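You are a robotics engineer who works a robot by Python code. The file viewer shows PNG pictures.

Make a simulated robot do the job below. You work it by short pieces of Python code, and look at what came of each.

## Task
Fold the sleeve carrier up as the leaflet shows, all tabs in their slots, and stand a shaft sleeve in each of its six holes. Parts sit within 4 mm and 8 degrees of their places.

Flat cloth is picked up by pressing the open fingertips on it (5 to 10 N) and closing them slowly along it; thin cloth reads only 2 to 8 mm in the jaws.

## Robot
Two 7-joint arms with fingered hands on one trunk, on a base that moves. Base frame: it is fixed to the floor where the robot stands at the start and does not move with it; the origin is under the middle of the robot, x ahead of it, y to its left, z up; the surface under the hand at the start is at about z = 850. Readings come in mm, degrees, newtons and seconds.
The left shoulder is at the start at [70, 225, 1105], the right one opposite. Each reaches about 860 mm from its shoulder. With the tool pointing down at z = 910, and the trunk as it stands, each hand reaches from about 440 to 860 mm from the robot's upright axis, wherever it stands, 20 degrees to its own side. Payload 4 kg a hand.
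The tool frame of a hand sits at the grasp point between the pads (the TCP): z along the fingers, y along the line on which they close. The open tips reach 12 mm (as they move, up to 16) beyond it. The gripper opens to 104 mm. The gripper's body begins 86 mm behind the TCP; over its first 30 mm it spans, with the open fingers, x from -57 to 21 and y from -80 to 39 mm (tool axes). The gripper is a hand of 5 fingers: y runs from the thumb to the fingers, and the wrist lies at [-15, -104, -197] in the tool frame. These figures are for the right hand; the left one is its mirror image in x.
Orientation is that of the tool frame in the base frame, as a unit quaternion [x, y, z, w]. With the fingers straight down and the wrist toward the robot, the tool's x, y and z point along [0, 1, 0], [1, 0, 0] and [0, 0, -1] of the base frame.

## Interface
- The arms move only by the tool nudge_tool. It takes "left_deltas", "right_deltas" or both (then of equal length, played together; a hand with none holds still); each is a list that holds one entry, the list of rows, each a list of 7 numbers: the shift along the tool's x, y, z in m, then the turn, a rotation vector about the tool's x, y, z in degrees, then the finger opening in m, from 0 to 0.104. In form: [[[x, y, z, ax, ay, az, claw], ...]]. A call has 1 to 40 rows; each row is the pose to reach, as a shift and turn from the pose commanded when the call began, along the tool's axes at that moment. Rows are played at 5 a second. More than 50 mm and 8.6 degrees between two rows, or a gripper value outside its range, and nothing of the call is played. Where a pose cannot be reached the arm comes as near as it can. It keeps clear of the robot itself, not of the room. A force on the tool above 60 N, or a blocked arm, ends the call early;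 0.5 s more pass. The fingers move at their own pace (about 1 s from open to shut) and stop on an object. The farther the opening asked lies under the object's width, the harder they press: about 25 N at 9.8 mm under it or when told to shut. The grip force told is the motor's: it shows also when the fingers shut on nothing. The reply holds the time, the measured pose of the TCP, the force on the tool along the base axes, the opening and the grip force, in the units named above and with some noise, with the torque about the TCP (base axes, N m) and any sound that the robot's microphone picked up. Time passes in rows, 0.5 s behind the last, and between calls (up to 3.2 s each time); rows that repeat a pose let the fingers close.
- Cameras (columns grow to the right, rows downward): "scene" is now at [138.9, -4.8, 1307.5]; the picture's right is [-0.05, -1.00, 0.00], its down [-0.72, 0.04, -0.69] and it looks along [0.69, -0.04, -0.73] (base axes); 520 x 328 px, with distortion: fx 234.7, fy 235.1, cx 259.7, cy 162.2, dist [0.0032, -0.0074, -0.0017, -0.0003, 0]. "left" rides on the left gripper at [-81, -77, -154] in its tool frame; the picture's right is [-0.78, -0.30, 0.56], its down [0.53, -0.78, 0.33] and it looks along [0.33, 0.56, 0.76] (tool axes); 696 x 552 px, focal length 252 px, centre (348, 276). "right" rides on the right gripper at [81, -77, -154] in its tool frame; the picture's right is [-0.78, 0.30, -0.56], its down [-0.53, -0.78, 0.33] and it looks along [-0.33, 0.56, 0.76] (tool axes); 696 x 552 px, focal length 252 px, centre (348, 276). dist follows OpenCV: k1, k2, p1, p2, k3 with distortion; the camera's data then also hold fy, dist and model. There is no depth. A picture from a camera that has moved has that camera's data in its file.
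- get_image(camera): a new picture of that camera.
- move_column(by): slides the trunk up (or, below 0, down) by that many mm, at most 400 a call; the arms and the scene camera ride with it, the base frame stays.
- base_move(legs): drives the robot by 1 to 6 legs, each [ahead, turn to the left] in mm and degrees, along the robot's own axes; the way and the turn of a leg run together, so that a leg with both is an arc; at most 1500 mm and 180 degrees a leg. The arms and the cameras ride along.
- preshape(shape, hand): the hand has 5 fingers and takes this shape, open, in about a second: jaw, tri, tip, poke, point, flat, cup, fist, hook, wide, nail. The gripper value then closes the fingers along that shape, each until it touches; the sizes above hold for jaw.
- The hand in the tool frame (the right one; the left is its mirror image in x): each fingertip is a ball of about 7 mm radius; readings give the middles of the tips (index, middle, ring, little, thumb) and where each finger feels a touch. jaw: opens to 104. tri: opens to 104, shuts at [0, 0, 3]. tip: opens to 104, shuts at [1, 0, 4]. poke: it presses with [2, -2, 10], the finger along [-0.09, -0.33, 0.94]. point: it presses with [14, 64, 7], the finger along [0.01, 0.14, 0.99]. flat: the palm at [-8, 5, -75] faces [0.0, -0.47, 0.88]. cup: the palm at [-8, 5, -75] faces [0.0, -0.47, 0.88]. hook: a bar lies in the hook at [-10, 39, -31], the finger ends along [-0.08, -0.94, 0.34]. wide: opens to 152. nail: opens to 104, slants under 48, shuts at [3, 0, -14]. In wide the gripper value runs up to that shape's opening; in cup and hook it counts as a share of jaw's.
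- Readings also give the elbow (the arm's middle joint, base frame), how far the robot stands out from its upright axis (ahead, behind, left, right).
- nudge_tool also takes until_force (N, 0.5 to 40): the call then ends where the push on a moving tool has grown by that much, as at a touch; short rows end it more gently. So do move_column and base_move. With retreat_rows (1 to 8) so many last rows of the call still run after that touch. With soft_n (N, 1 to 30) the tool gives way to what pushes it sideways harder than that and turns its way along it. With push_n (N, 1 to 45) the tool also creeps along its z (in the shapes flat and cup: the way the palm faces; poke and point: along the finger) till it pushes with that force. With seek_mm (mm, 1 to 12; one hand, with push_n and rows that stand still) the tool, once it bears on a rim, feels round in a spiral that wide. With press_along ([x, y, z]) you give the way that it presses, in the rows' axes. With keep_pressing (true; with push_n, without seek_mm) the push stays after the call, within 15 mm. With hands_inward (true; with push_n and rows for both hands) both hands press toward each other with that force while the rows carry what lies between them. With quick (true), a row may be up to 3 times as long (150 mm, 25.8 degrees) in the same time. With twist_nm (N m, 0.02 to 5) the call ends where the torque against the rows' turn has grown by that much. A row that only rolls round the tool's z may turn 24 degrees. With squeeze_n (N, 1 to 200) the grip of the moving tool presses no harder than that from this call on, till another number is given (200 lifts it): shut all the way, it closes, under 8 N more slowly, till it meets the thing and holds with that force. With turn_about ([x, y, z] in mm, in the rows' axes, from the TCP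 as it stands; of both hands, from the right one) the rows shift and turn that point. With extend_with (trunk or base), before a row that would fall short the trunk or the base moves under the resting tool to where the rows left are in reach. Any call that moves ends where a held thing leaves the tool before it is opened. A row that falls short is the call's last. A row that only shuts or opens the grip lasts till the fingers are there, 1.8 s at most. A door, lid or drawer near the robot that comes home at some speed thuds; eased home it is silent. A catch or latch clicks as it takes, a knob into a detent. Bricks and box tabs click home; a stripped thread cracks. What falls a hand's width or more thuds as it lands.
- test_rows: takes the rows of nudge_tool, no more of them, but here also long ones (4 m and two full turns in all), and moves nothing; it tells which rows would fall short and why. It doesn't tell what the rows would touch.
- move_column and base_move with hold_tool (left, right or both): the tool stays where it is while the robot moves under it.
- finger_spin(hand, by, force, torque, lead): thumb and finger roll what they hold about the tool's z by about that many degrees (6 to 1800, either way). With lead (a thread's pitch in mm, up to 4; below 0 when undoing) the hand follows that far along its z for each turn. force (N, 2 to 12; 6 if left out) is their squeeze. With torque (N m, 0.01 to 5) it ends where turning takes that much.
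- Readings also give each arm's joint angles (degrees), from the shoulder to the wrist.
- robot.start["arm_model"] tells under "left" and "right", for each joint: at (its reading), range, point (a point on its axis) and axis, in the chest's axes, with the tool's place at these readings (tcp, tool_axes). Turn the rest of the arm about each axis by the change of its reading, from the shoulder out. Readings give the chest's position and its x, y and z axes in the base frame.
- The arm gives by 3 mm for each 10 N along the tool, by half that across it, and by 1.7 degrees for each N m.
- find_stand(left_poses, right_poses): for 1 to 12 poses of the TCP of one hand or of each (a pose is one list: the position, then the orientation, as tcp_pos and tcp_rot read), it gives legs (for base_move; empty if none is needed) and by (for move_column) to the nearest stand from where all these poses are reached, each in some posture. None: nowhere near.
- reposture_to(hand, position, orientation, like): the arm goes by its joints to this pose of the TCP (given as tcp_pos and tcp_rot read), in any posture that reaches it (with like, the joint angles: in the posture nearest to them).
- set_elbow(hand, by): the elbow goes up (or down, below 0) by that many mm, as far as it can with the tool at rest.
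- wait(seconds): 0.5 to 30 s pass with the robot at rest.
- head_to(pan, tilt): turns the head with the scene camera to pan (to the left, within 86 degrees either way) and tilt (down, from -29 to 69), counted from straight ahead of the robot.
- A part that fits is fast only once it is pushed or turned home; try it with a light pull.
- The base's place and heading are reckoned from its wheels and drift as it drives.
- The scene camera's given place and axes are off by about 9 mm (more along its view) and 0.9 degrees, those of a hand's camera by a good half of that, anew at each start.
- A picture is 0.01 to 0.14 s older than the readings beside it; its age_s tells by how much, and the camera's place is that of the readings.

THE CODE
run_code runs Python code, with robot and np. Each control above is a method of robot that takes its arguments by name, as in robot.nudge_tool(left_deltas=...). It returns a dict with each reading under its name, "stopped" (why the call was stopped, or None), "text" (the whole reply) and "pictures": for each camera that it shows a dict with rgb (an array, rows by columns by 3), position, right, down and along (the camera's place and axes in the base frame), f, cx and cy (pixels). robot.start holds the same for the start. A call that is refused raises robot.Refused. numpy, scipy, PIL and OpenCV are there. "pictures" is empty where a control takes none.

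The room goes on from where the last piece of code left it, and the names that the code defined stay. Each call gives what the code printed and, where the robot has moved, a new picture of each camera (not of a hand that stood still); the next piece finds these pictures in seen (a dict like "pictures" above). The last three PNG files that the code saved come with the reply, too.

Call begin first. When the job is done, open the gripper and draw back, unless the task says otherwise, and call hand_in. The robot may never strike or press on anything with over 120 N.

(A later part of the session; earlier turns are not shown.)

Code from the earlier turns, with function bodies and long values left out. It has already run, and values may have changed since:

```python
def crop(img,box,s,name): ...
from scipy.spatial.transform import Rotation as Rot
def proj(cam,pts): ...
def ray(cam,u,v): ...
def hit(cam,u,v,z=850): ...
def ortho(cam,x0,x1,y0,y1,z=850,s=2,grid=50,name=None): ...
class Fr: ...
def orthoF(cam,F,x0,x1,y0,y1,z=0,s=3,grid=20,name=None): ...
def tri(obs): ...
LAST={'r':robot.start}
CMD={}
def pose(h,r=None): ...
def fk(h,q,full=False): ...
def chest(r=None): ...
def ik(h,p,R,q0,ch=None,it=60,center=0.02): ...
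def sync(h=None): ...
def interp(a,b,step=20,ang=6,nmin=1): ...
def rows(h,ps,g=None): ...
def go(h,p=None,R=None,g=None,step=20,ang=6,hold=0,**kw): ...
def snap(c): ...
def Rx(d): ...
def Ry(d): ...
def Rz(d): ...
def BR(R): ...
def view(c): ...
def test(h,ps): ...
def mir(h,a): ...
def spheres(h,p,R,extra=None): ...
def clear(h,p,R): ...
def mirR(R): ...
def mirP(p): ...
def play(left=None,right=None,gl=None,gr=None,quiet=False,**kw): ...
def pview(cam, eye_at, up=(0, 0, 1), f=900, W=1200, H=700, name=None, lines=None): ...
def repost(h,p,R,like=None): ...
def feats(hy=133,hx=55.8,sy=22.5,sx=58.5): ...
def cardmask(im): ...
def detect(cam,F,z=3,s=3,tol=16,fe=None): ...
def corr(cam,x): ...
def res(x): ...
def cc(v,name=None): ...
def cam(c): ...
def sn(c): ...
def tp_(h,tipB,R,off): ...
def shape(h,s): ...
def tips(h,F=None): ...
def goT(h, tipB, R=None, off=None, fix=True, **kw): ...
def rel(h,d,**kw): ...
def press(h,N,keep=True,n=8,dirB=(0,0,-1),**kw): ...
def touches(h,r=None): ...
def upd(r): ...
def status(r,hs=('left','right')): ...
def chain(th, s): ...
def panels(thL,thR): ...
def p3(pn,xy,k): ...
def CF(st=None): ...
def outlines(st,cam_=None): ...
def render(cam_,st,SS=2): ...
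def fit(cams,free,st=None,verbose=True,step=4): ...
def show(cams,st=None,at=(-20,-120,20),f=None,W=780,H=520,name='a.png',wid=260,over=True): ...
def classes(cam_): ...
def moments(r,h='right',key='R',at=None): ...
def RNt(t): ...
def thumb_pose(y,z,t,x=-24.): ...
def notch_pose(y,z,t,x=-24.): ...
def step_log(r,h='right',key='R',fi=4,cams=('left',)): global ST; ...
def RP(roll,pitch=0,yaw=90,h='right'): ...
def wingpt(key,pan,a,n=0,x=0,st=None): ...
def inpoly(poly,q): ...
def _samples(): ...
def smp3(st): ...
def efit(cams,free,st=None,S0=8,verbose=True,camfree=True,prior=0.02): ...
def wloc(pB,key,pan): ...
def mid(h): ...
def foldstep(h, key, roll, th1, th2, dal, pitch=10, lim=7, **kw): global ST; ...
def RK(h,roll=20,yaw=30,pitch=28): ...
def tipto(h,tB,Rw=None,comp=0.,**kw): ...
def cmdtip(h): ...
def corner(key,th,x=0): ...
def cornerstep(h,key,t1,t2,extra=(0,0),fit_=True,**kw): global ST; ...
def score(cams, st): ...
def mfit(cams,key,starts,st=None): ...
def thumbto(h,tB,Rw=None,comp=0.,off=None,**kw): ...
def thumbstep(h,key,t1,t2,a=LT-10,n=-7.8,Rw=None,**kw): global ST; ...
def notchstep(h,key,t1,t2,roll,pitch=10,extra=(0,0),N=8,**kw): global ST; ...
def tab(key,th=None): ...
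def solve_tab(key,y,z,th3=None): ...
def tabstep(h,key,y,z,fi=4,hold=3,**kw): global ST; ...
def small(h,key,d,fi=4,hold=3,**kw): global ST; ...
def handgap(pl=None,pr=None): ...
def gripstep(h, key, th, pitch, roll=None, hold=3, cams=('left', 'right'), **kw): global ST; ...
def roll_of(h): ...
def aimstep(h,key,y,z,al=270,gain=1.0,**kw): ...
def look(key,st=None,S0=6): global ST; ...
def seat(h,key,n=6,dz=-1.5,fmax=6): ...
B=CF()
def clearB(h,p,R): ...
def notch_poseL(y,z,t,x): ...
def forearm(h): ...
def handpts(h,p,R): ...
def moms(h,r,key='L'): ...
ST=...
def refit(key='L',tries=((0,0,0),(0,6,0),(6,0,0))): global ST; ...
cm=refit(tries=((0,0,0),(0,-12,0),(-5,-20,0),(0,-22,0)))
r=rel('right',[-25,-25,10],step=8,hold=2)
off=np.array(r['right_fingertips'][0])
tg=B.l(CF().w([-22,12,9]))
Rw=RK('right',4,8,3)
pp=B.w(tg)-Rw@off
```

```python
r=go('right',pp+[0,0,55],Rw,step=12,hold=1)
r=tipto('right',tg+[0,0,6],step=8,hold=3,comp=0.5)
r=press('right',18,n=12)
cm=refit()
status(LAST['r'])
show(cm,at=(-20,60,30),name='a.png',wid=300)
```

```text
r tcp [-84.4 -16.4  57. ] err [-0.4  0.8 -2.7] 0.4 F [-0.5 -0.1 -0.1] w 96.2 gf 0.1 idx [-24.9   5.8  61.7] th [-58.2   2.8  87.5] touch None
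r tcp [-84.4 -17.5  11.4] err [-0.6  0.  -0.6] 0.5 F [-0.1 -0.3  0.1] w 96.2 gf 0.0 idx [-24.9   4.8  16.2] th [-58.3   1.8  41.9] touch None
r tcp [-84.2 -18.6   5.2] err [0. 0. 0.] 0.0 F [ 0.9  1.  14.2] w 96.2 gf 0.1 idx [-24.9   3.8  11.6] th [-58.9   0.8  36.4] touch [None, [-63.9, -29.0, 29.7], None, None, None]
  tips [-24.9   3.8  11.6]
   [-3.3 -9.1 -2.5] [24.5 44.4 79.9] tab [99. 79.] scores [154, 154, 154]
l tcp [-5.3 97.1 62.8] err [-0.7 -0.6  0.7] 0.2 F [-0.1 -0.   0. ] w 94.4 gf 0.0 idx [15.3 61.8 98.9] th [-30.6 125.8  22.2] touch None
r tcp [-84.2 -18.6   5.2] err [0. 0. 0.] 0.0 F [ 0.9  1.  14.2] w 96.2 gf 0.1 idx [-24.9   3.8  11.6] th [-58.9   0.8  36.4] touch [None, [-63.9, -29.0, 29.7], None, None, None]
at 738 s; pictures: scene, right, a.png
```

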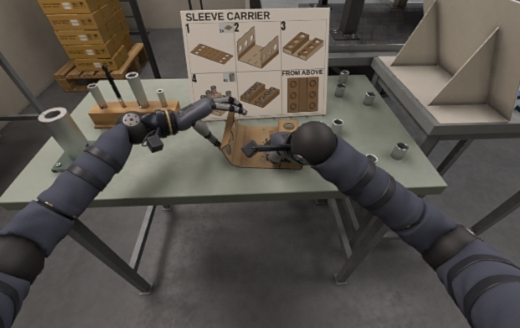

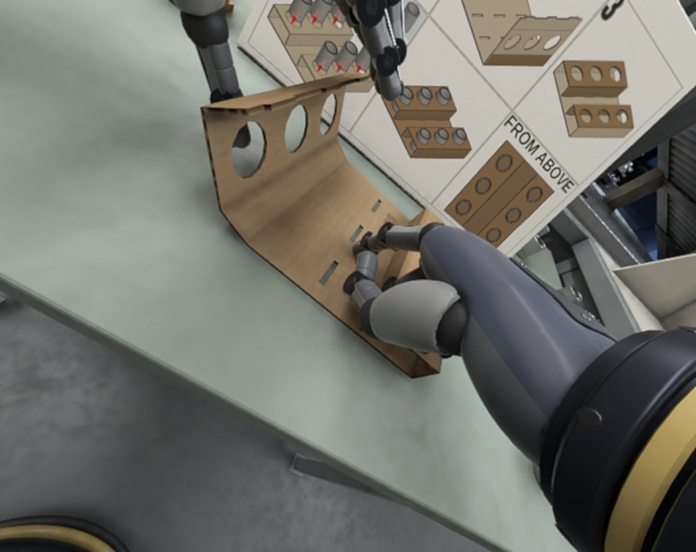

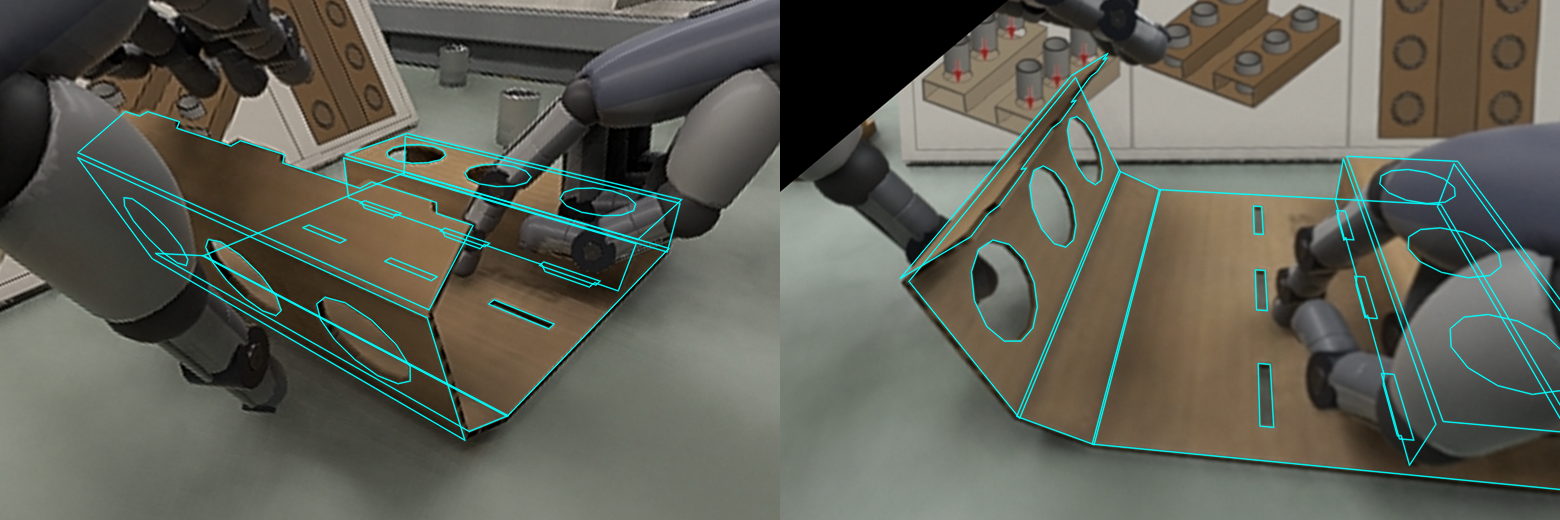

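```python
r=rel('right',[0,0,22],step=6,hold=2); sync('right')
Rw=RK('right',-6,8,6); tg=B.l(CF().w([-27,21,9]))
r=tipto('right',tg+[0,0,14],Rw,step=6,ang=4,hold=2)
r=tipto('right',tg+[0,0,3],step=4,hold=3,comp=0.5)
r=press('right',18,n=14)
cm=refit()
show(cm,at=(-20,60,30),name='a.png',wid=300)
```

```text
r tcp [-83.9 -16.7  13.1] err [  0.2   1.9 -14.1] 1.6 F [ 0.4 -0.5 -0.1] w 96.2 gf 0.1 idx [-24.5   5.7  17.8] th [-57.8   2.6  43.6] touch None
r tcp [-89.4 -11.6  20.3] err [-0.7 -1.9  0.9] 0.3 F [ 0.  -0.  -0.2] w 96.2 gf 0.2 idx [-29.9  10.9  23.8] th [-64.4  12.6  48.1] touch None
r tcp [-88.9  -8.9   8.4] err [-0.5 -0.1  0.5] 0.3 F [ 0.   0.3 -0.1] w 96.2 gf 0.0 idx [-29.4  13.6  11.9] th [-63.8  15.2  36.3] touch None
r tcp [-86.4  -9.6  -1.7] err [0. 0. 0.] 0.0 F [-1.2 -1.1 13.7] w 0.1 gf 0.1 idx [-24.6  13.2   6.9] th [-62.9  13.8  28. ] touch [[-22.7, 15.3, 3.5], None, None, None, None]
  tips [-24.6  13.2   6.9]
   [ 0.5 -9.4 -1.8] [24.  44.3 76.6] tab [100.5  80.1] scores [137, 137, 137]
at 745 s; pictures: scene, right, a.png
```

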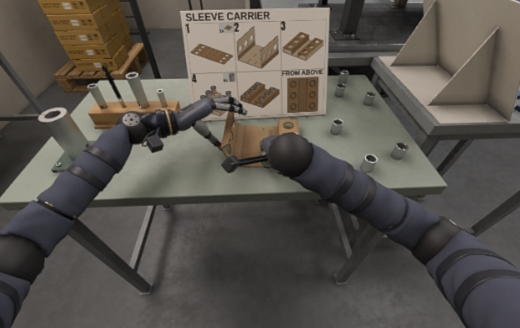

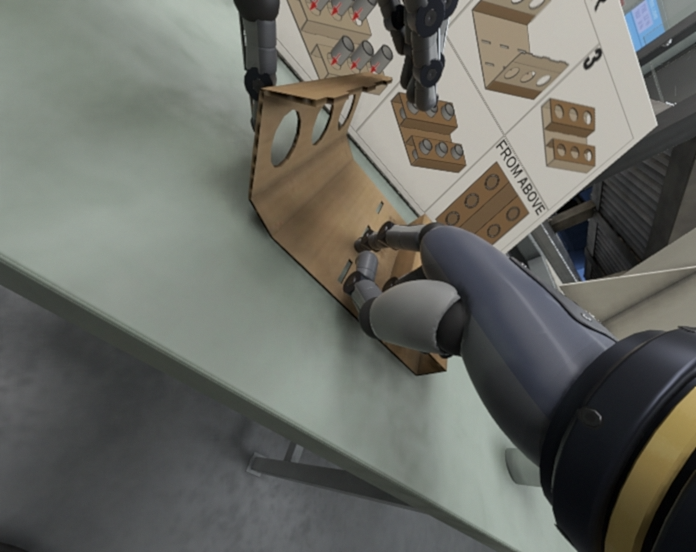

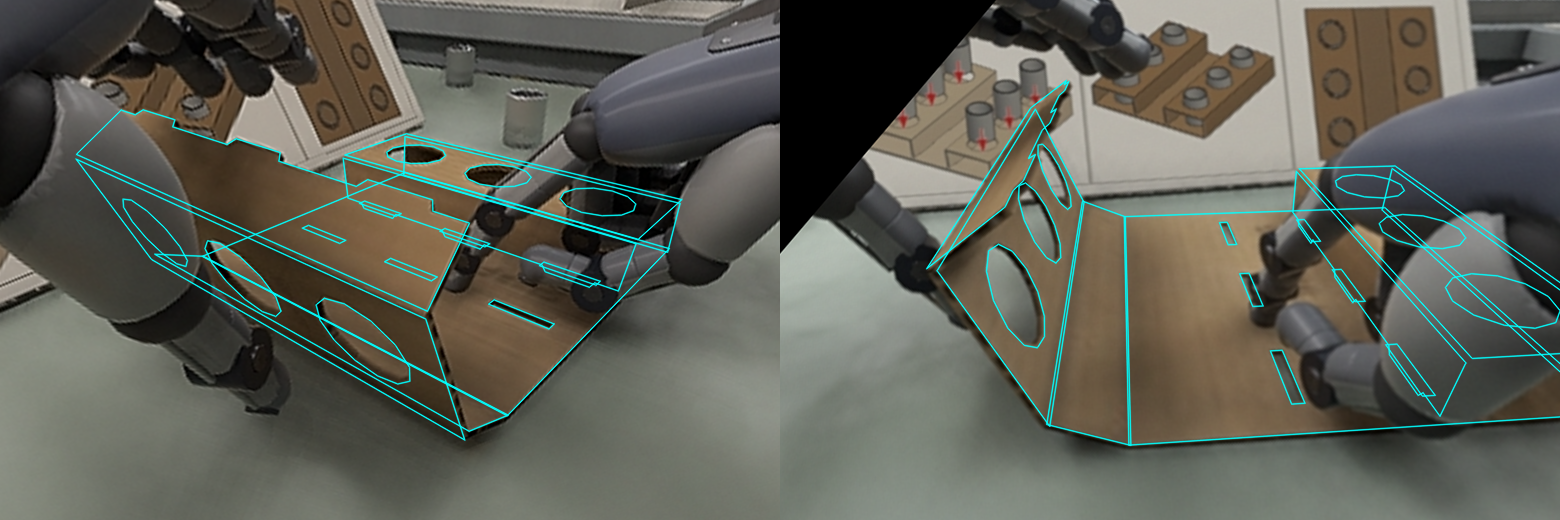

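```python
XC=-26
t=wingpt('L',1,4,-8,XC); print(t)
r=thumbto('left',t+[0,9,0],step=3,hold=3,comp=0.7)
r=thumbto('left',t+[0,-1,0],step=1.5,hold=3,comp=0.7)
cm=refit(tries=((0,0,0),(0,8,0))); print('   ball on T',wloc(tips('left')[4],'L',1)); moms('left',r)
def arcstep(h,dth,bias=0.,N=8,Rw=None,**kw):
    # swing the commanded thumb ball about the first crease by dth, plus an inward bias
    p0,R0=CMD[h]; off=np.array(LAST['r'][h+'_fingertips'][4]); F=CF(); q=F.l(B.w(tips(h)[4])); c=chain(ST['L'],1)[0][0]
    Rw=R0 if Rw is None else Rw; rv=Rot.from_matrix(R0.T@Rw).as_rotvec(); ps=[]
    for i in range(1,N+1):
        u=i/N; a=np.radians(dth*u); v=q[1:]-c; v2=np.array([np.cos(a)*v[0]-np.sin(a)*v[1],np.sin(a)*v[0]+np.cos(a)*v[1]])
        d=np.r_[0,v2-v]+np.array([0,-bias*u,0]); Ri=R0@Rot.from_rotvec(rv*u).as_matrix()
        ps.append((p0+R0@off+F.R@d-Ri@off,Ri))
    return play(**{h:ps+[ps[-1]]*3},**kw)
r=arcstep('left',12,bias=3)
cm=refit(tries=((0,0,0),(8,0,0),(0,8,0),(8,8,0))); print('   ball on T',wloc(tips('left')[4],'L',1)); moms('left',r); status(r,['right'])
show(cm,at=(-20,70,30),name='a.png',wid=260)
```

```text
[-22.1 102.   12.8]
l tcp [ 3.  82.7 54.1] err [-0.7 -0.1  1. ] 0.1 F [-0.1 -0.   0.1] w 94.4 gf 0.1 idx [23.4 47.4 90.3] th [-22.2 111.4  13.4] touch None
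l tcp [ 1.1 72.5 53.8] err [-2.6  0.1  1. ] 0.2 F [ 0.   1.3 -0.2] w 94.4 gf 0.2 idx [21.6 37.1 89.9] th [-22.5 101.8  13.3] touch [None, None, None, None, [-24.5, 95.9, 16.0]]
   [ 0.7 -9.4 -1.8] [23.6 45.2 76.1] tab [100.1  80.1] scores [130, 128]
   ball on T [-26.7   4.4  -7.6]
   contact [-28.4   4.8  -1. ] M [24, 6]
l tcp [ 0.6 68.9 56.1] err [-2.8  2.7 -3.2] 0.6 F [-1.3  5.4 -4.2] w 93.6 gf 0.0 idx [21.3 33.3 91.9] th [-26.   98.9  15.6] touch [None, None, None, None, [-25.3, 94.1, 16.6]]
   [ -2.5 -12.5  -1.9] [23.1 51.4 75.3] tab [93.8 79.7] scores [123, 123, 96, 93]
   ball on T [-27.3   6.1  -7.3]
   contact [-26.4   5.8  -2.4] M [197, 42]
r tcp [-85.5  -9.5   1.8] err [0.9 0.1 3.5] 0.2 F [ 2.9 -1.9 19. ] w 96.3 gf 0.0 idx [-28.1  10.8   8. ] th [-61.8  13.9  31.5] touch [[-22.6, 14.4, 3.6], None, None, None, None]
at 752 s; pictures: scene, right, left, a.png
```

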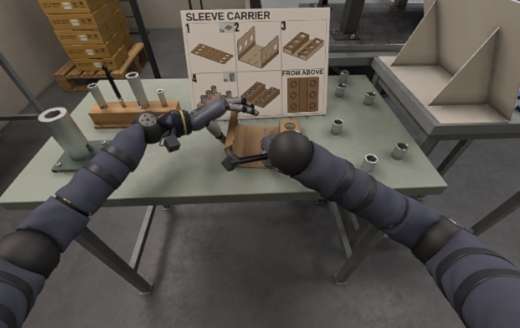

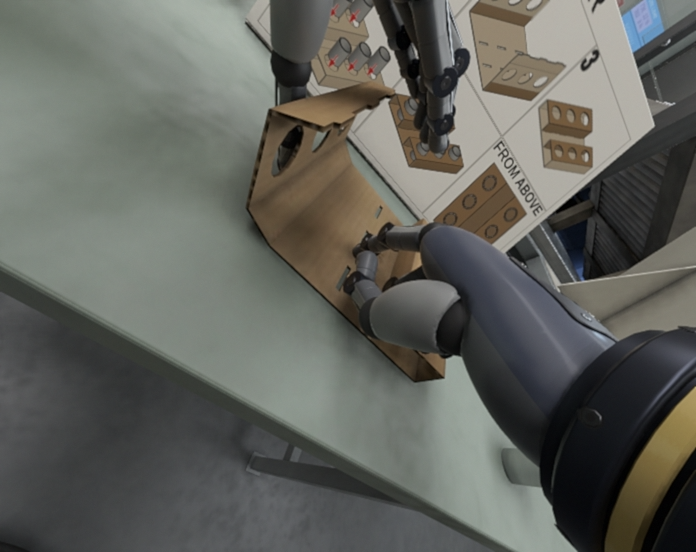

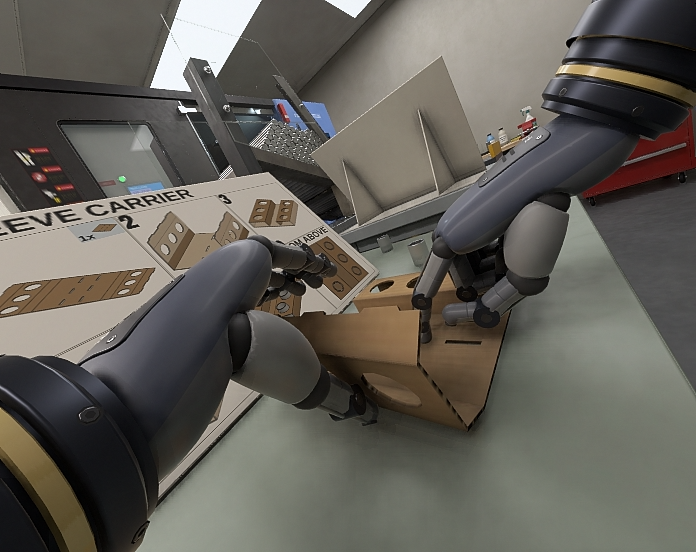

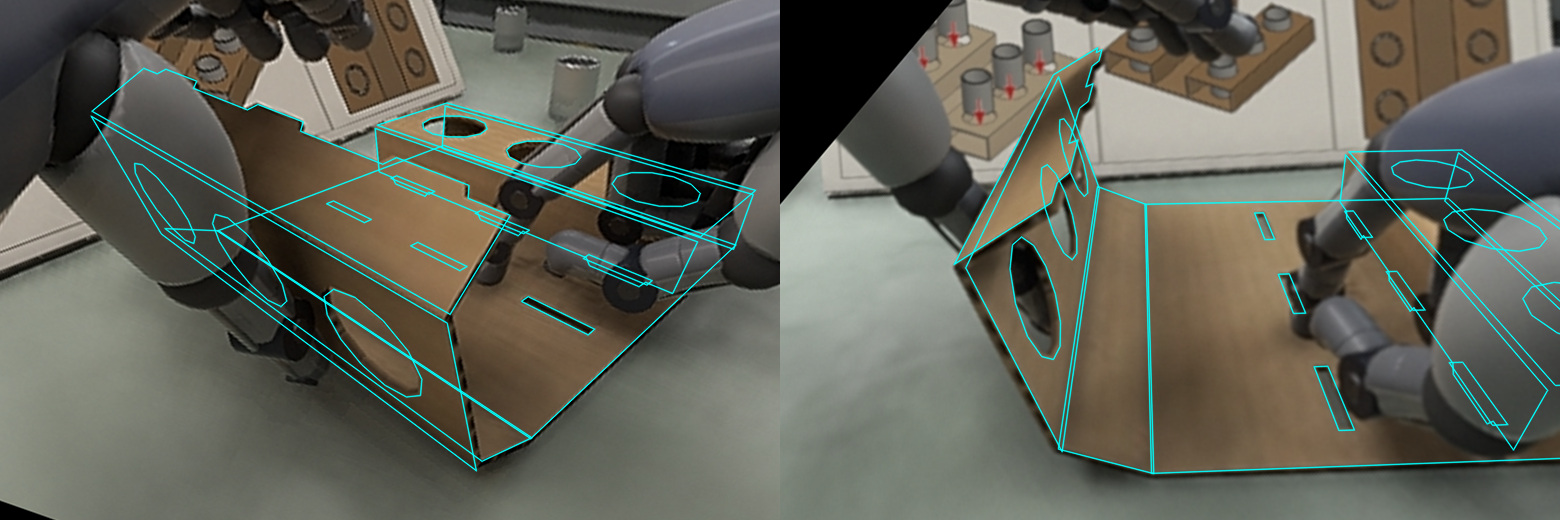

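```python
for k in range(3):
    r=arcstep('left',11,bias=0.5)
    cm=refit(tries=((0,0,0),(8,0,0),(0,8,0),(10,4,0))); print('   ball on T',wloc(tips('left')[4],'L',1)); moms('left',r); status(r,['right'])
    if np.linalg.norm(r['left_mean force'])>12 or ST['L'][:2].sum()>98 or ST['L'][0]>46: break
show(cm,at=(-20,70,30),name='a.png',wid=260)
```

```text
l tcp [ 3.4 64.3 64. ] err [ 0.1  1.9 -1.2] 0.6 F [-1.6  7.7 -3.6] w 94.0 gf 0.0 idx [23.9 28.6 99.8] th [-20.8  92.5  24.2] touch [None, None, None, None, [-21.2, 87.4, 24.7]]
   [ -2.7 -12.8  -2.2] [35.7 55.8 75.9] tab [71.3 79. ] scores [115, 95, 89, 87]
   ball on T [-22.1   7.4  -5.7]
   contact [-22.3   8.   -0.5] M [256, 63]
r tcp [-86.7 -10.9   0.1] err [-0.2 -1.3  1.8] 0.7 F [ 0.1 -4.9 18.2] w 0.0 gf 0.0 idx [-26.6  10.8   5.9] th [-62.7  12.4  29.6] touch [[-25.0, 13.0, 2.0], None, None, None, None]
l tcp [ 3.4 59.9 70.8] err [0.3 2.8 0.9] 0.7 F [ 0.5  6.7 -2.4] w 93.1 gf 0.1 idx [ 23.9  24.2 106.6] th [-21.1  89.   30. ] touch [None, None, None, None, [-21.2, 83.4, 30.0]]
   [ -2.2 -13.   -2.5] [42.5 58.  75. ] tab [60.  76.7] scores [121, 121, 121, 121]
   ball on T [-23.3  10.   -5.8]
   contact [-23.2  11.1  -0.3] M [234, 69]
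r tcp [-87.1 -11.1  -0.2] err [-0.7 -1.5  1.5] 0.7 F [-1.7 -4.9 17.9] w 0.0 gf 0.0 idx [-27.7  11.1   6.7] th [-63.2  12.2  29.2] touch [[-24.3, 13.1, 2.8], None, None, None, None]
at 757 s; pictures: scene, right, left, a.png
```

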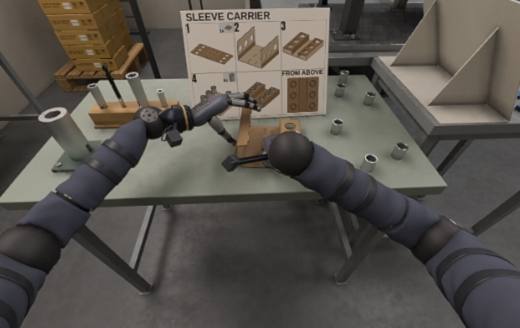

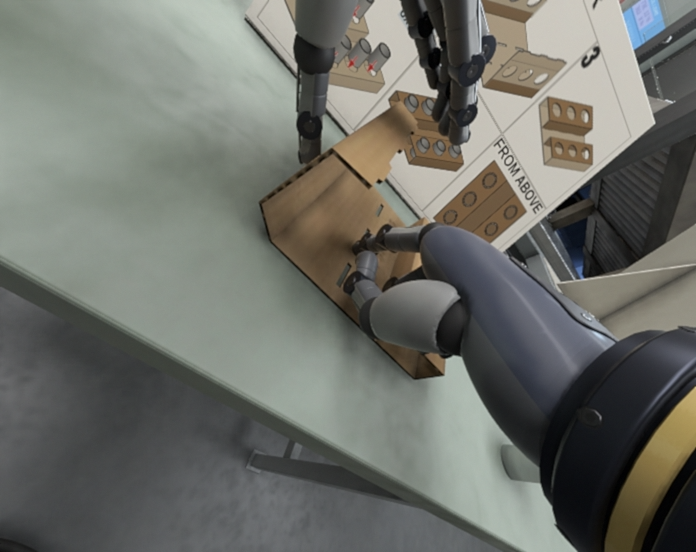

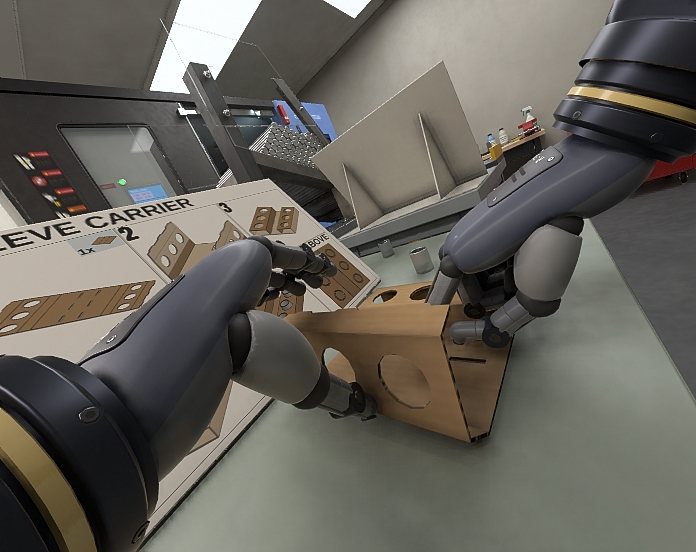

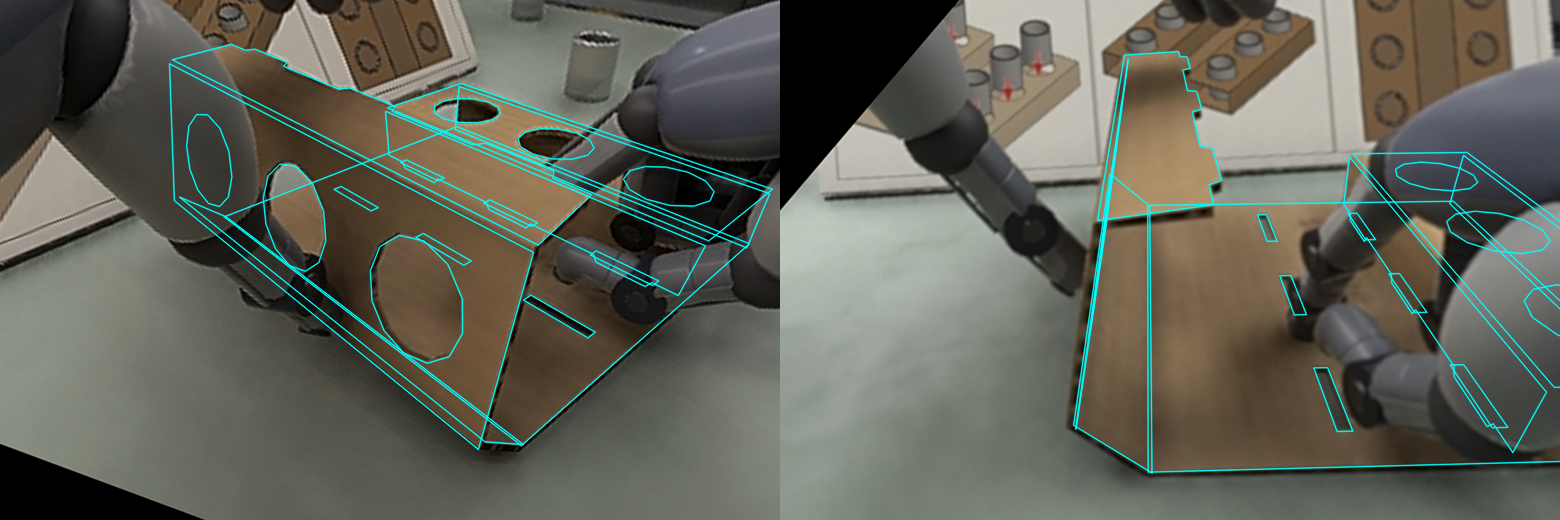

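```python
r=rel('left',[0,18,-3],step=3,hold=2); sync('left')
cm=refit(tries=((0,0,0),(0,-10,0),(-6,-12,0)))
t=wingpt('L',0,25,-8,XC); print(t)
r=thumbto('left',[t[0],t[1]+10,12],step=3,hold=3,comp=0.7)
r=thumbto('left',[t[0],t[1]-1,12],step=1.5,hold=3,comp=0.7)
cm=refit(); print('   ball on A',wloc(tips('left')[4],'L',0)); moms('left',r)
for k in range(3):
    r=arcstep('left',11,bias=1.5 if k==0 else 0)
    cm=refit(tries=((0,0,0),(8,0,0),(0,8,0),(10,4,0))); print('   ball on A',wloc(tips('left')[4],'L',0)); moms('left',r); status(r,['right'])
    if np.linalg.norm(r['left_mean force'])>13 or ST['L'][:2].sum()>108 or ST['L'][0]>51: break
show(cm,at=(-20,70,30),name='a.png',wid=260)
```

```text
l tcp [ 3.3 75.  67.1] err [ 0.2 -0.1  0.2] 0.1 F [0.1 0.1 0.2] w 94.5 gf 0.1 idx [ 23.9  39.7 103.2] th [-21.2 103.8  26.1] touch None
   [ -1.5 -13.1  -2.7] [42.5 45.8 75.9] tab [72.9 82.9] scores [120, 120, 96]
[-22.7  89.8  12.5]
l tcp [ 2.  72.  54.3] err [0.1 1.  1.3] 0.0 F [ 0.1 -0.1 -0. ] w 94.5 gf 0.0 idx [22.5 36.6 90.4] th [-22.6 100.8  13.3] touch [None, None, [51.3, 62.0, 84.9], None, None]
l tcp [ 0.5 59.7 53.6] err [-1.3  0.3  1.5] 0.1 F [ 0.1  2.  -0.2] w 94.5 gf 0.0 idx [21.1 24.3 89.6] th [-24.8  91.5  14.5] touch [None, None, None, None, [-26.1, 86.3, 19.9]]
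   [ -2.2 -13.   -2.6] [41.9 44.8 74.3] tab [75. 84.] scores [112, 93, 89]
   ball on A [-27.3  27.6  -7.3]
   contact [-28.3   1.1  -0.7] M [42, 2]
l tcp [ 1.  56.5 55.6] err [-0.6  1.6 -1.1] 0.1 F [-0.6  2.3 -1.1] w 94.5 gf 0.1 idx [21.6 21.1 91.6] th [-27.2  91.8  14. ] touch [None, None, None, None, [-27.7, 86.2, 19.4]]
   [ -1.3 -13.3  -2.7] [42.4 48.  73.9] tab [70.9 82.8] scores [113, 113, 98, 90]
   ball on A [-30.7  27.4  -8.1]
   contact [-31.    0.4  -0.9] M [64, 2]
r tcp [-87.  -10.5   0.3] err [-0.6 -0.9  2. ] 0.5 F [ 0.6 -3.5 17.3] w 0.0 gf 0.0 idx [-28.5  11.4   8.1] th [-63.2  12.8  29.9] touch [[-24.1, 14.1, 3.2], None, None, None, None]
l tcp [ 1.2 53.6 61.1] err [-0.2  1.6 -0.3] 0.3 F [ 0.9  4.3 -2.5] w 94.9 gf 0.0 idx [21.6 18.1 97.2] th [-27.   92.   18.8] touch [None, None, None, None, [-27.8, 86.5, 20.4]]
   [ -2.1 -13.3  -2.5] [42.5 50.3 75.1] tab [68.  81.2] scores [111, 110, 110, 87]
   ball on A [-29.5  31.   -4.9]
   contact [-30.    1.3  -1.5] M [135, 10]
r tcp [-87.1 -10.6   0.2] err [-0.7 -1.   1.9] 0.4 F [-0.2 -3.6 17.8] w 0.0 gf 0.0 idx [-28.7  11.5   7.9] th [-63.3  12.8  29.7] touch [[-23.7, 15.1, 2.5], None, None, None, None]
l tcp [ 1.2 51.5 67. ] err [-0.1  3.2  0.9] 0.5 F [ 1.6  6.  -2.4] w 96.6 gf 0.0 idx [ 21.5  15.8 102.9] th [-28.4  92.6  23.1] touch [None, None, None, None, [-28.5, 87.3, 23.0]]
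   [ -1.8 -13.5  -2.4] [43.4 51.4 75.4] tab [65.5 80.2] scores [108, 108, 108, 88]
   ball on A [-31.1  34.3  -2.8]
   contact [-31.    3.4  -2.9] M [181, 28]
r tcp [-87.4 -10.6   0. ] err [-1.  -0.9  1.7] 0.4 F [-1.5 -4.1 17.7] w 0.0 gf 0.0 idx [-26.8  11.9   7.9] th [-63.6  12.9  29.5] touch [[-24.3, 13.0, 2.1], None, None, None, None]
at 772 s; pictures: scene, left, a.png
```

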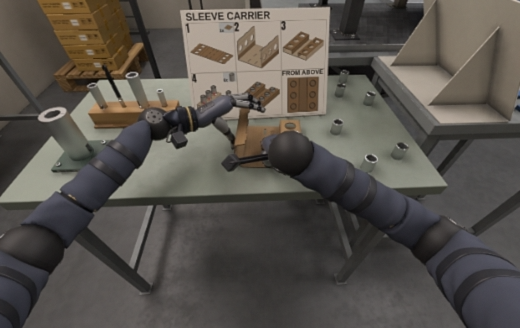

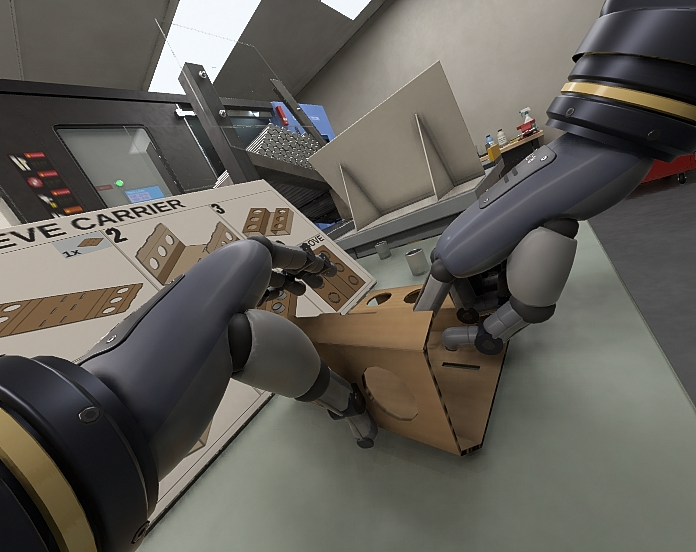

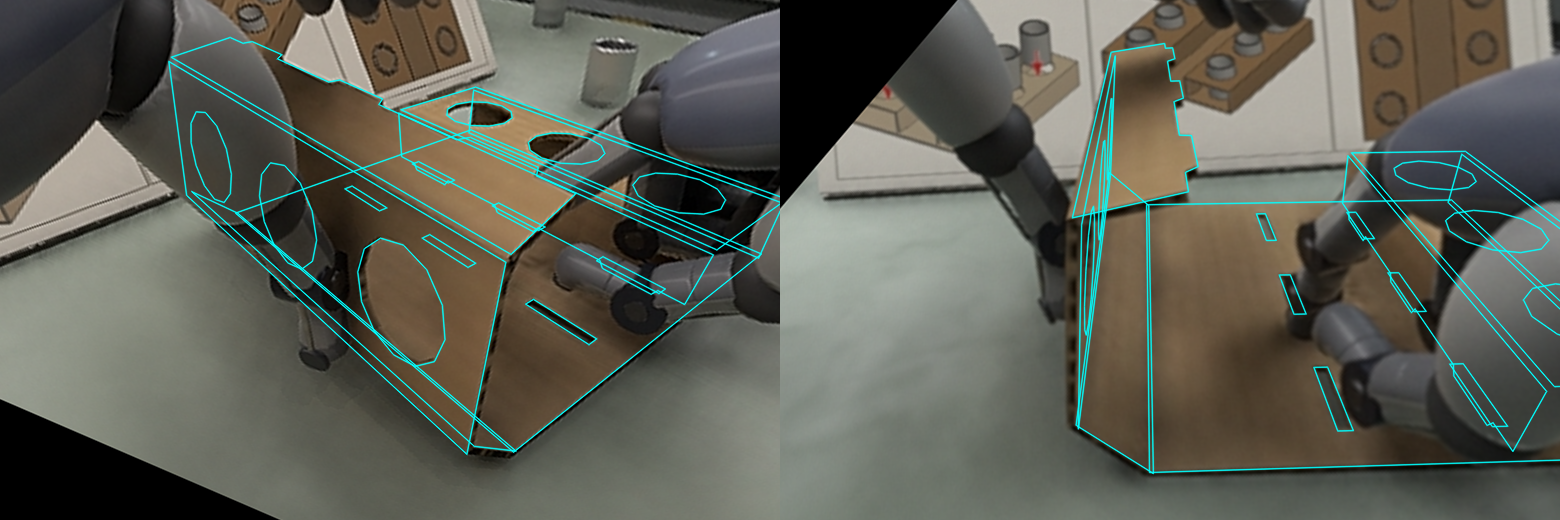

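```python
print(np.array(r['left_fingertips']))
for k in range(3):
    r=rel('left',[0,-4,1.5],step=0.8,hold=3)
    cm=refit(tries=((0,0,0),(8,0,0),(0,8,0),(10,4,0))); print('   ball on A',wloc(tips('left')[4],'L',0)); moms('left',r)
    if np.linalg.norm(r['left_mean force'])>13 or ST['L'][:2].sum()>110 or ST['L'][0]>53: break
status(r,['right'])
show(cm,at=(-20,70,30),name='a.png',wid=260)
```

```text
[[ -5.9  54.1   3.8]
 [ 11.5  54.3   3.3]
 [ 28.6  54.7   0.7]
 [ 43.7  53.2 -16.1]
 [  2.  -66.9  -3.7]]
l tcp [ 1.6 47.8 68. ] err [0.3 3.5 0.4] 0.6 F [ 0.6  7.6 -0.5] w 96.6 gf 0.1 idx [ 21.9  12.  103.8] th [-28.7  89.6  23.2] touch [None, None, None, None, [-28.5, 84.2, 23.9]]
   [ -1.4 -12.6  -2.3] [45.1 52.6 76.7] tab [61.8 78.5] scores [113, 113, 113, 87]
   ball on A [-31.4  31.6  -1. ]
   contact [-31.    4.    0.2] M [179, 30]
l tcp [ 0.6 45.8 69.6] err [-0.7  5.6  0.5] 0.7 F [ 0.2  8.6 -0.8] w 96.6 gf 0.0 idx [ 20.9  10.  105.3] th [-29.7  89.8  25.8] touch [None, None, None, None, [-30.0, 85.0, 24.6]]
   [ -0.6 -12.6  -2.4] [49.  52.4 76. ] tab [57.  77.8] scores [131, 131, 131, 106]
   ball on A [-33.4  33.5  -1.5]
   contact [-33.5   3.2  -1.9] M [214, 31]
l tcp [ 1.5 41.5 71.8] err [0.2 5.2 1.2] 0.7 F [-0.   9.2 -0.1] w 96.6 gf 0.1 idx [ 21.9   5.7 107.5] th [-30.1  86.3  27.5] touch [None, None, None, None, [-29.1, 80.8, 25.5]]
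   [ -1.1 -13.8  -2.4] [55.3 52.1 75.1] tab [48.9 75.6] scores [134, 134, 134, 125]
   ball on A [-33.2  33.3  -2.4]
   contact [-32.    2.3  -1.4] M [221, 24]
r tcp [-86.8 -10.4  -0.1] err [-0.3 -0.8  1.6] 0.7 F [-0.1 -4.2 17.6] w 96.1 gf 0.1 idx [-28.3  11.5   7.3] th [-62.8  12.9  29.4] touch [[-23.2, 15.8, 2.4], None, None, None, None]
at 777 s; pictures: scene, right, left, a.png
```

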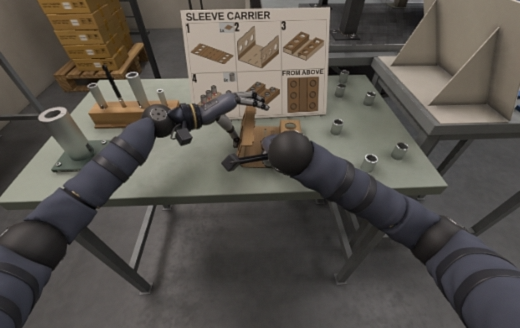

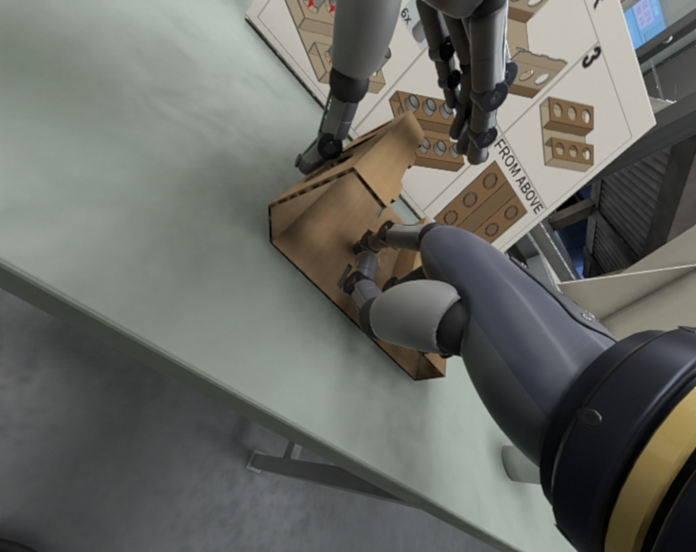

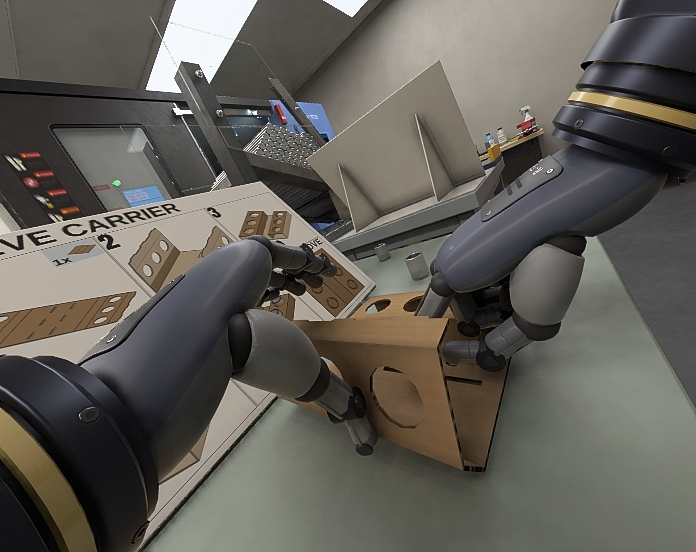

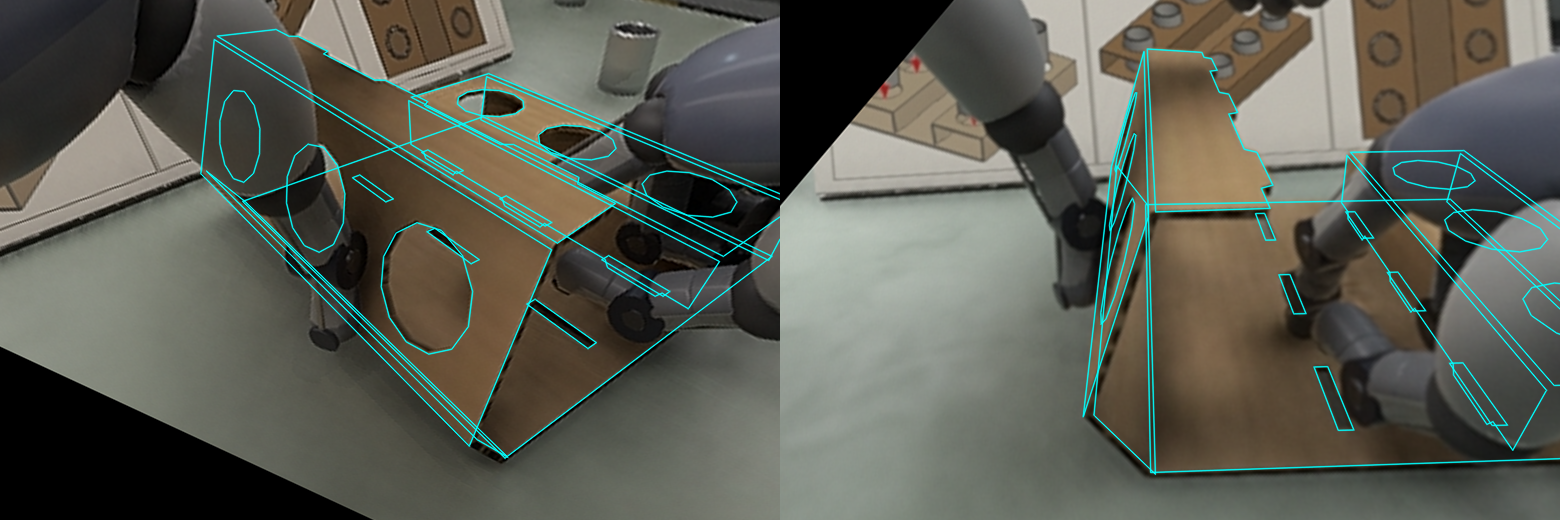

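```python
r=rel('left',[0,32,3],step=4,hold=2); sync('left')
cm=refit(tries=((0,0,0),(0,-8,0),(-6,-8,0)))
print(np.array(r['left_fingertips']))
offR=np.array([13.8,62.2,0.5]); offL=np.array(r['left_fingertips'][4])
tgR=B.l(CF().w([-27,-5,8]))
for rr in [(-8,8,-4),(-8,20,-4),(-6,30,-4)]:
    RwR=RK('right',*rr); pR=B.w(tgR)-RwR@offR
    print(rr,B.l(pR+np.array(r['right_fingertips'])@RwR.T).round().tolist())
    for ll in [(46,10,62),(46,10,80),(40,0,80)]:
        RwL=RP(*ll,h='left'); o=[]
        for th in [(55,45,77),(55,80,77),(55,110,77)]:
            t=wingpt('L',1,46,-8,-27,dict(ST,L=np.array(th,float))); pL=B.w(t)-RwL@offL
            b=spheres('right',pR,RwR); ft=pL+np.array(r['left_fingertips'])@RwL.T
            o.append((handgap((pL,RwL),(pR,RwR)),(np.linalg.norm(ft[:,None]-b[None,:,:3],axis=2)-b[None,:,3]-8).min().round()))
        print('   ',ll,[(int(a),int(b)) for a,b in o])
```

```text
l tcp [-0.7 68.2 74. ] err [-2.  -0.1  0.4] 0.1 F [ 0.4 -0.4  0. ] w 92.6 gf 0.0 idx [ 19.8  32.9 110.2] th [-25.9  96.2  33.8] touch None
   [ -2.  -13.1  -2.6] [55.4 45.6 76.2] tab [55.  79.6] scores [144, 144, 144]
[[ -5.9  54.1   3.8]
 [ 11.5  54.3   3.3]
 [ 28.6  54.7   0.7]
 [ 43.7  53.2 -16.1]
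 [ -0.4 -55.    3.3]]
(-8, 8, -4) [[-29.0, -16.0, 8.0], [-90.0, -39.0, 74.0], [-91.0, -55.0, 82.0], [-89.0, -66.0, 88.0], [-59.0, -13.0, 38.0]]
    (46, 10, 62) [(59, 74), (33, 55), (19, 49)]
    (46, 10, 80) [(78, 50), (52, 35), (42, 21)]
    (40, 0, 80) [(87, 42), (62, 28), (48, 14)]
(-8, 20, -4) [[-29.0, -16.0, 8.0], [-83.0, -51.0, 76.0], [-80.0, -66.0, 83.0], [-75.0, -77.0, 90.0], [-58.0, -19.0, 39.0]]
    (46, 10, 62) [(90, 73), (64, 57), (51, 43)]
    (46, 10, 80) [(105, 49), (80, 30), (58, 15)]
    (40, 0, 80) [(100, 40), (75, 24), (54, 5)]
(-6, 30, -4) [[-29.0, -16.0, 8.0], [-74.0, -62.0, 75.0], [-69.0, -77.0, 82.0], [-62.0, -87.0, 89.0], [-57.0, -25.0, 39.0]]
    (46, 10, 62) [(121, 74), (95, 55), (78, 38)]
    (46, 10, 80) [(112, 50), (86, 28), (64, 13)]
    (40, 0, 80) [(105, 41), (79, 20), (58, 1)]
at 780 s; pictures: scene, right, left
```

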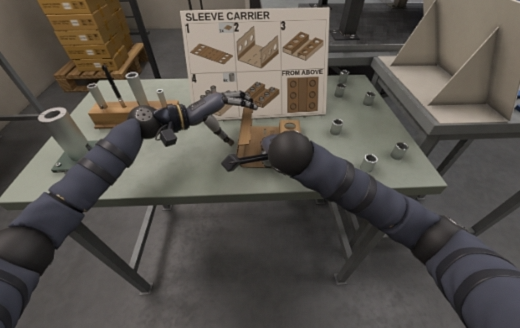

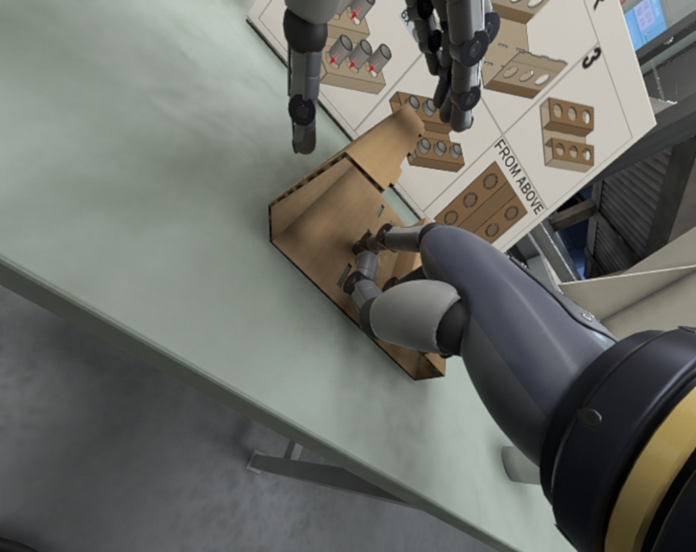

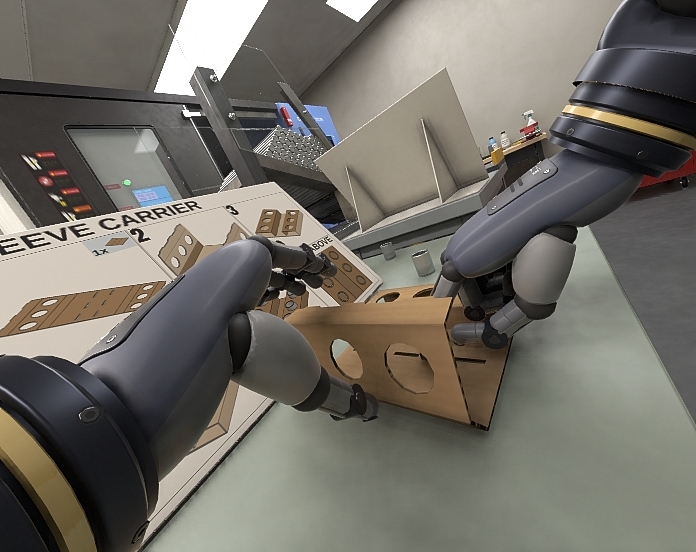

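```python
r=rel('right',[0,0,26],step=6,hold=2); sync('right')
RwR=RK('right',-8,11,-4); tg=B.l(CF().w([-27,-5,9]))
r=tipto('right',tg+[0,0,16],RwR,step=6,ang=4,hold=2)
r=tipto('right',tg+[0,0,3],step=4,hold=3,comp=0.5)
r=press('right',16,n=14)
cm=refit()
XC=-27
RwL=RP(44,10,68,h='left')
t=wingpt('L',1,46,-14,XC)
r=thumbto('left',t+[0,6,-10],RwL,step=6,hold=1)
r=thumbto('left',t,step=3,hold=3,comp=0.7)
cm=refit(); print(wloc(tips('left')[4],'L',1),handgap())
show(cm,at=(-20,40,30),name='a.png',wid=260)
```

```text
r tcp [-88.9 -10.3  13.7] err [ -2.5  -0.7 -10.6] 3.4 F [-0.  -0.1  0.2] w 96.1 gf 0.0 idx [-31.9  11.4  16.5] th [-63.9  13.9  41.5] touch None
r tcp [-86.1 -40.5  34.2] err [-1.  -0.2  0.8] 0.3 F [-0.1 -0.1 -0.4] w 96.1 gf 0.0 idx [-28.1 -15.9  26.4] th [-57.5 -13.9  55.8] touch None
r tcp [-85.8 -40.6  19.4] err [ 0.8  1.  -0. ] 0.3 F [ 0.  -0.2  0.1] w 96.1 gf 0.0 idx [-27.9 -16.   11.6] th [-57.2 -14.1  41. ] touch None
r tcp [-85.2 -39.   14.5] err [0. 0. 0.] 0.0 F [-3.7 -1.3 13.1] w 96.1 gf 0.1 idx [-25.3 -14.1   9.4] th [-57.5 -12.8  37.7] touch [[-21.1, -10.1, 4.0], None, None, None, None]
  tips [-25.3 -14.1   9.4]
   [ -7.  -13.5  -2.6] [56.6 43.2 77.1] tab [55.7 80.3] scores [89, 77, 75]
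l tcp [ -8.1  60.2 102.8] err [1.4 0.1 1.6] 0.2 F [ 0.4 -0.4  0. ] w 92.6 gf 0.0 idx [  7.1  21.7 138.4] th [-28.   91.9  62.4] touch None
l tcp [ -9.6  52.5 109.6] err [ 0.7 -1.5 -0.5] 0.4 F [ 0.1 -0.5 -0.1] w 92.6 gf 0.0 idx [  5.4  14.2 145.4] th [-29.5  84.2  69.1] touch None
   [-14.  -12.5  -2.6] [55.4 45.5 75.8] tab [55.1 79.9] scores [147, 147, 147]
[-19.9  44.8 -11.7] 73.0
at 791 s; pictures: scene, right, left, a.png
```

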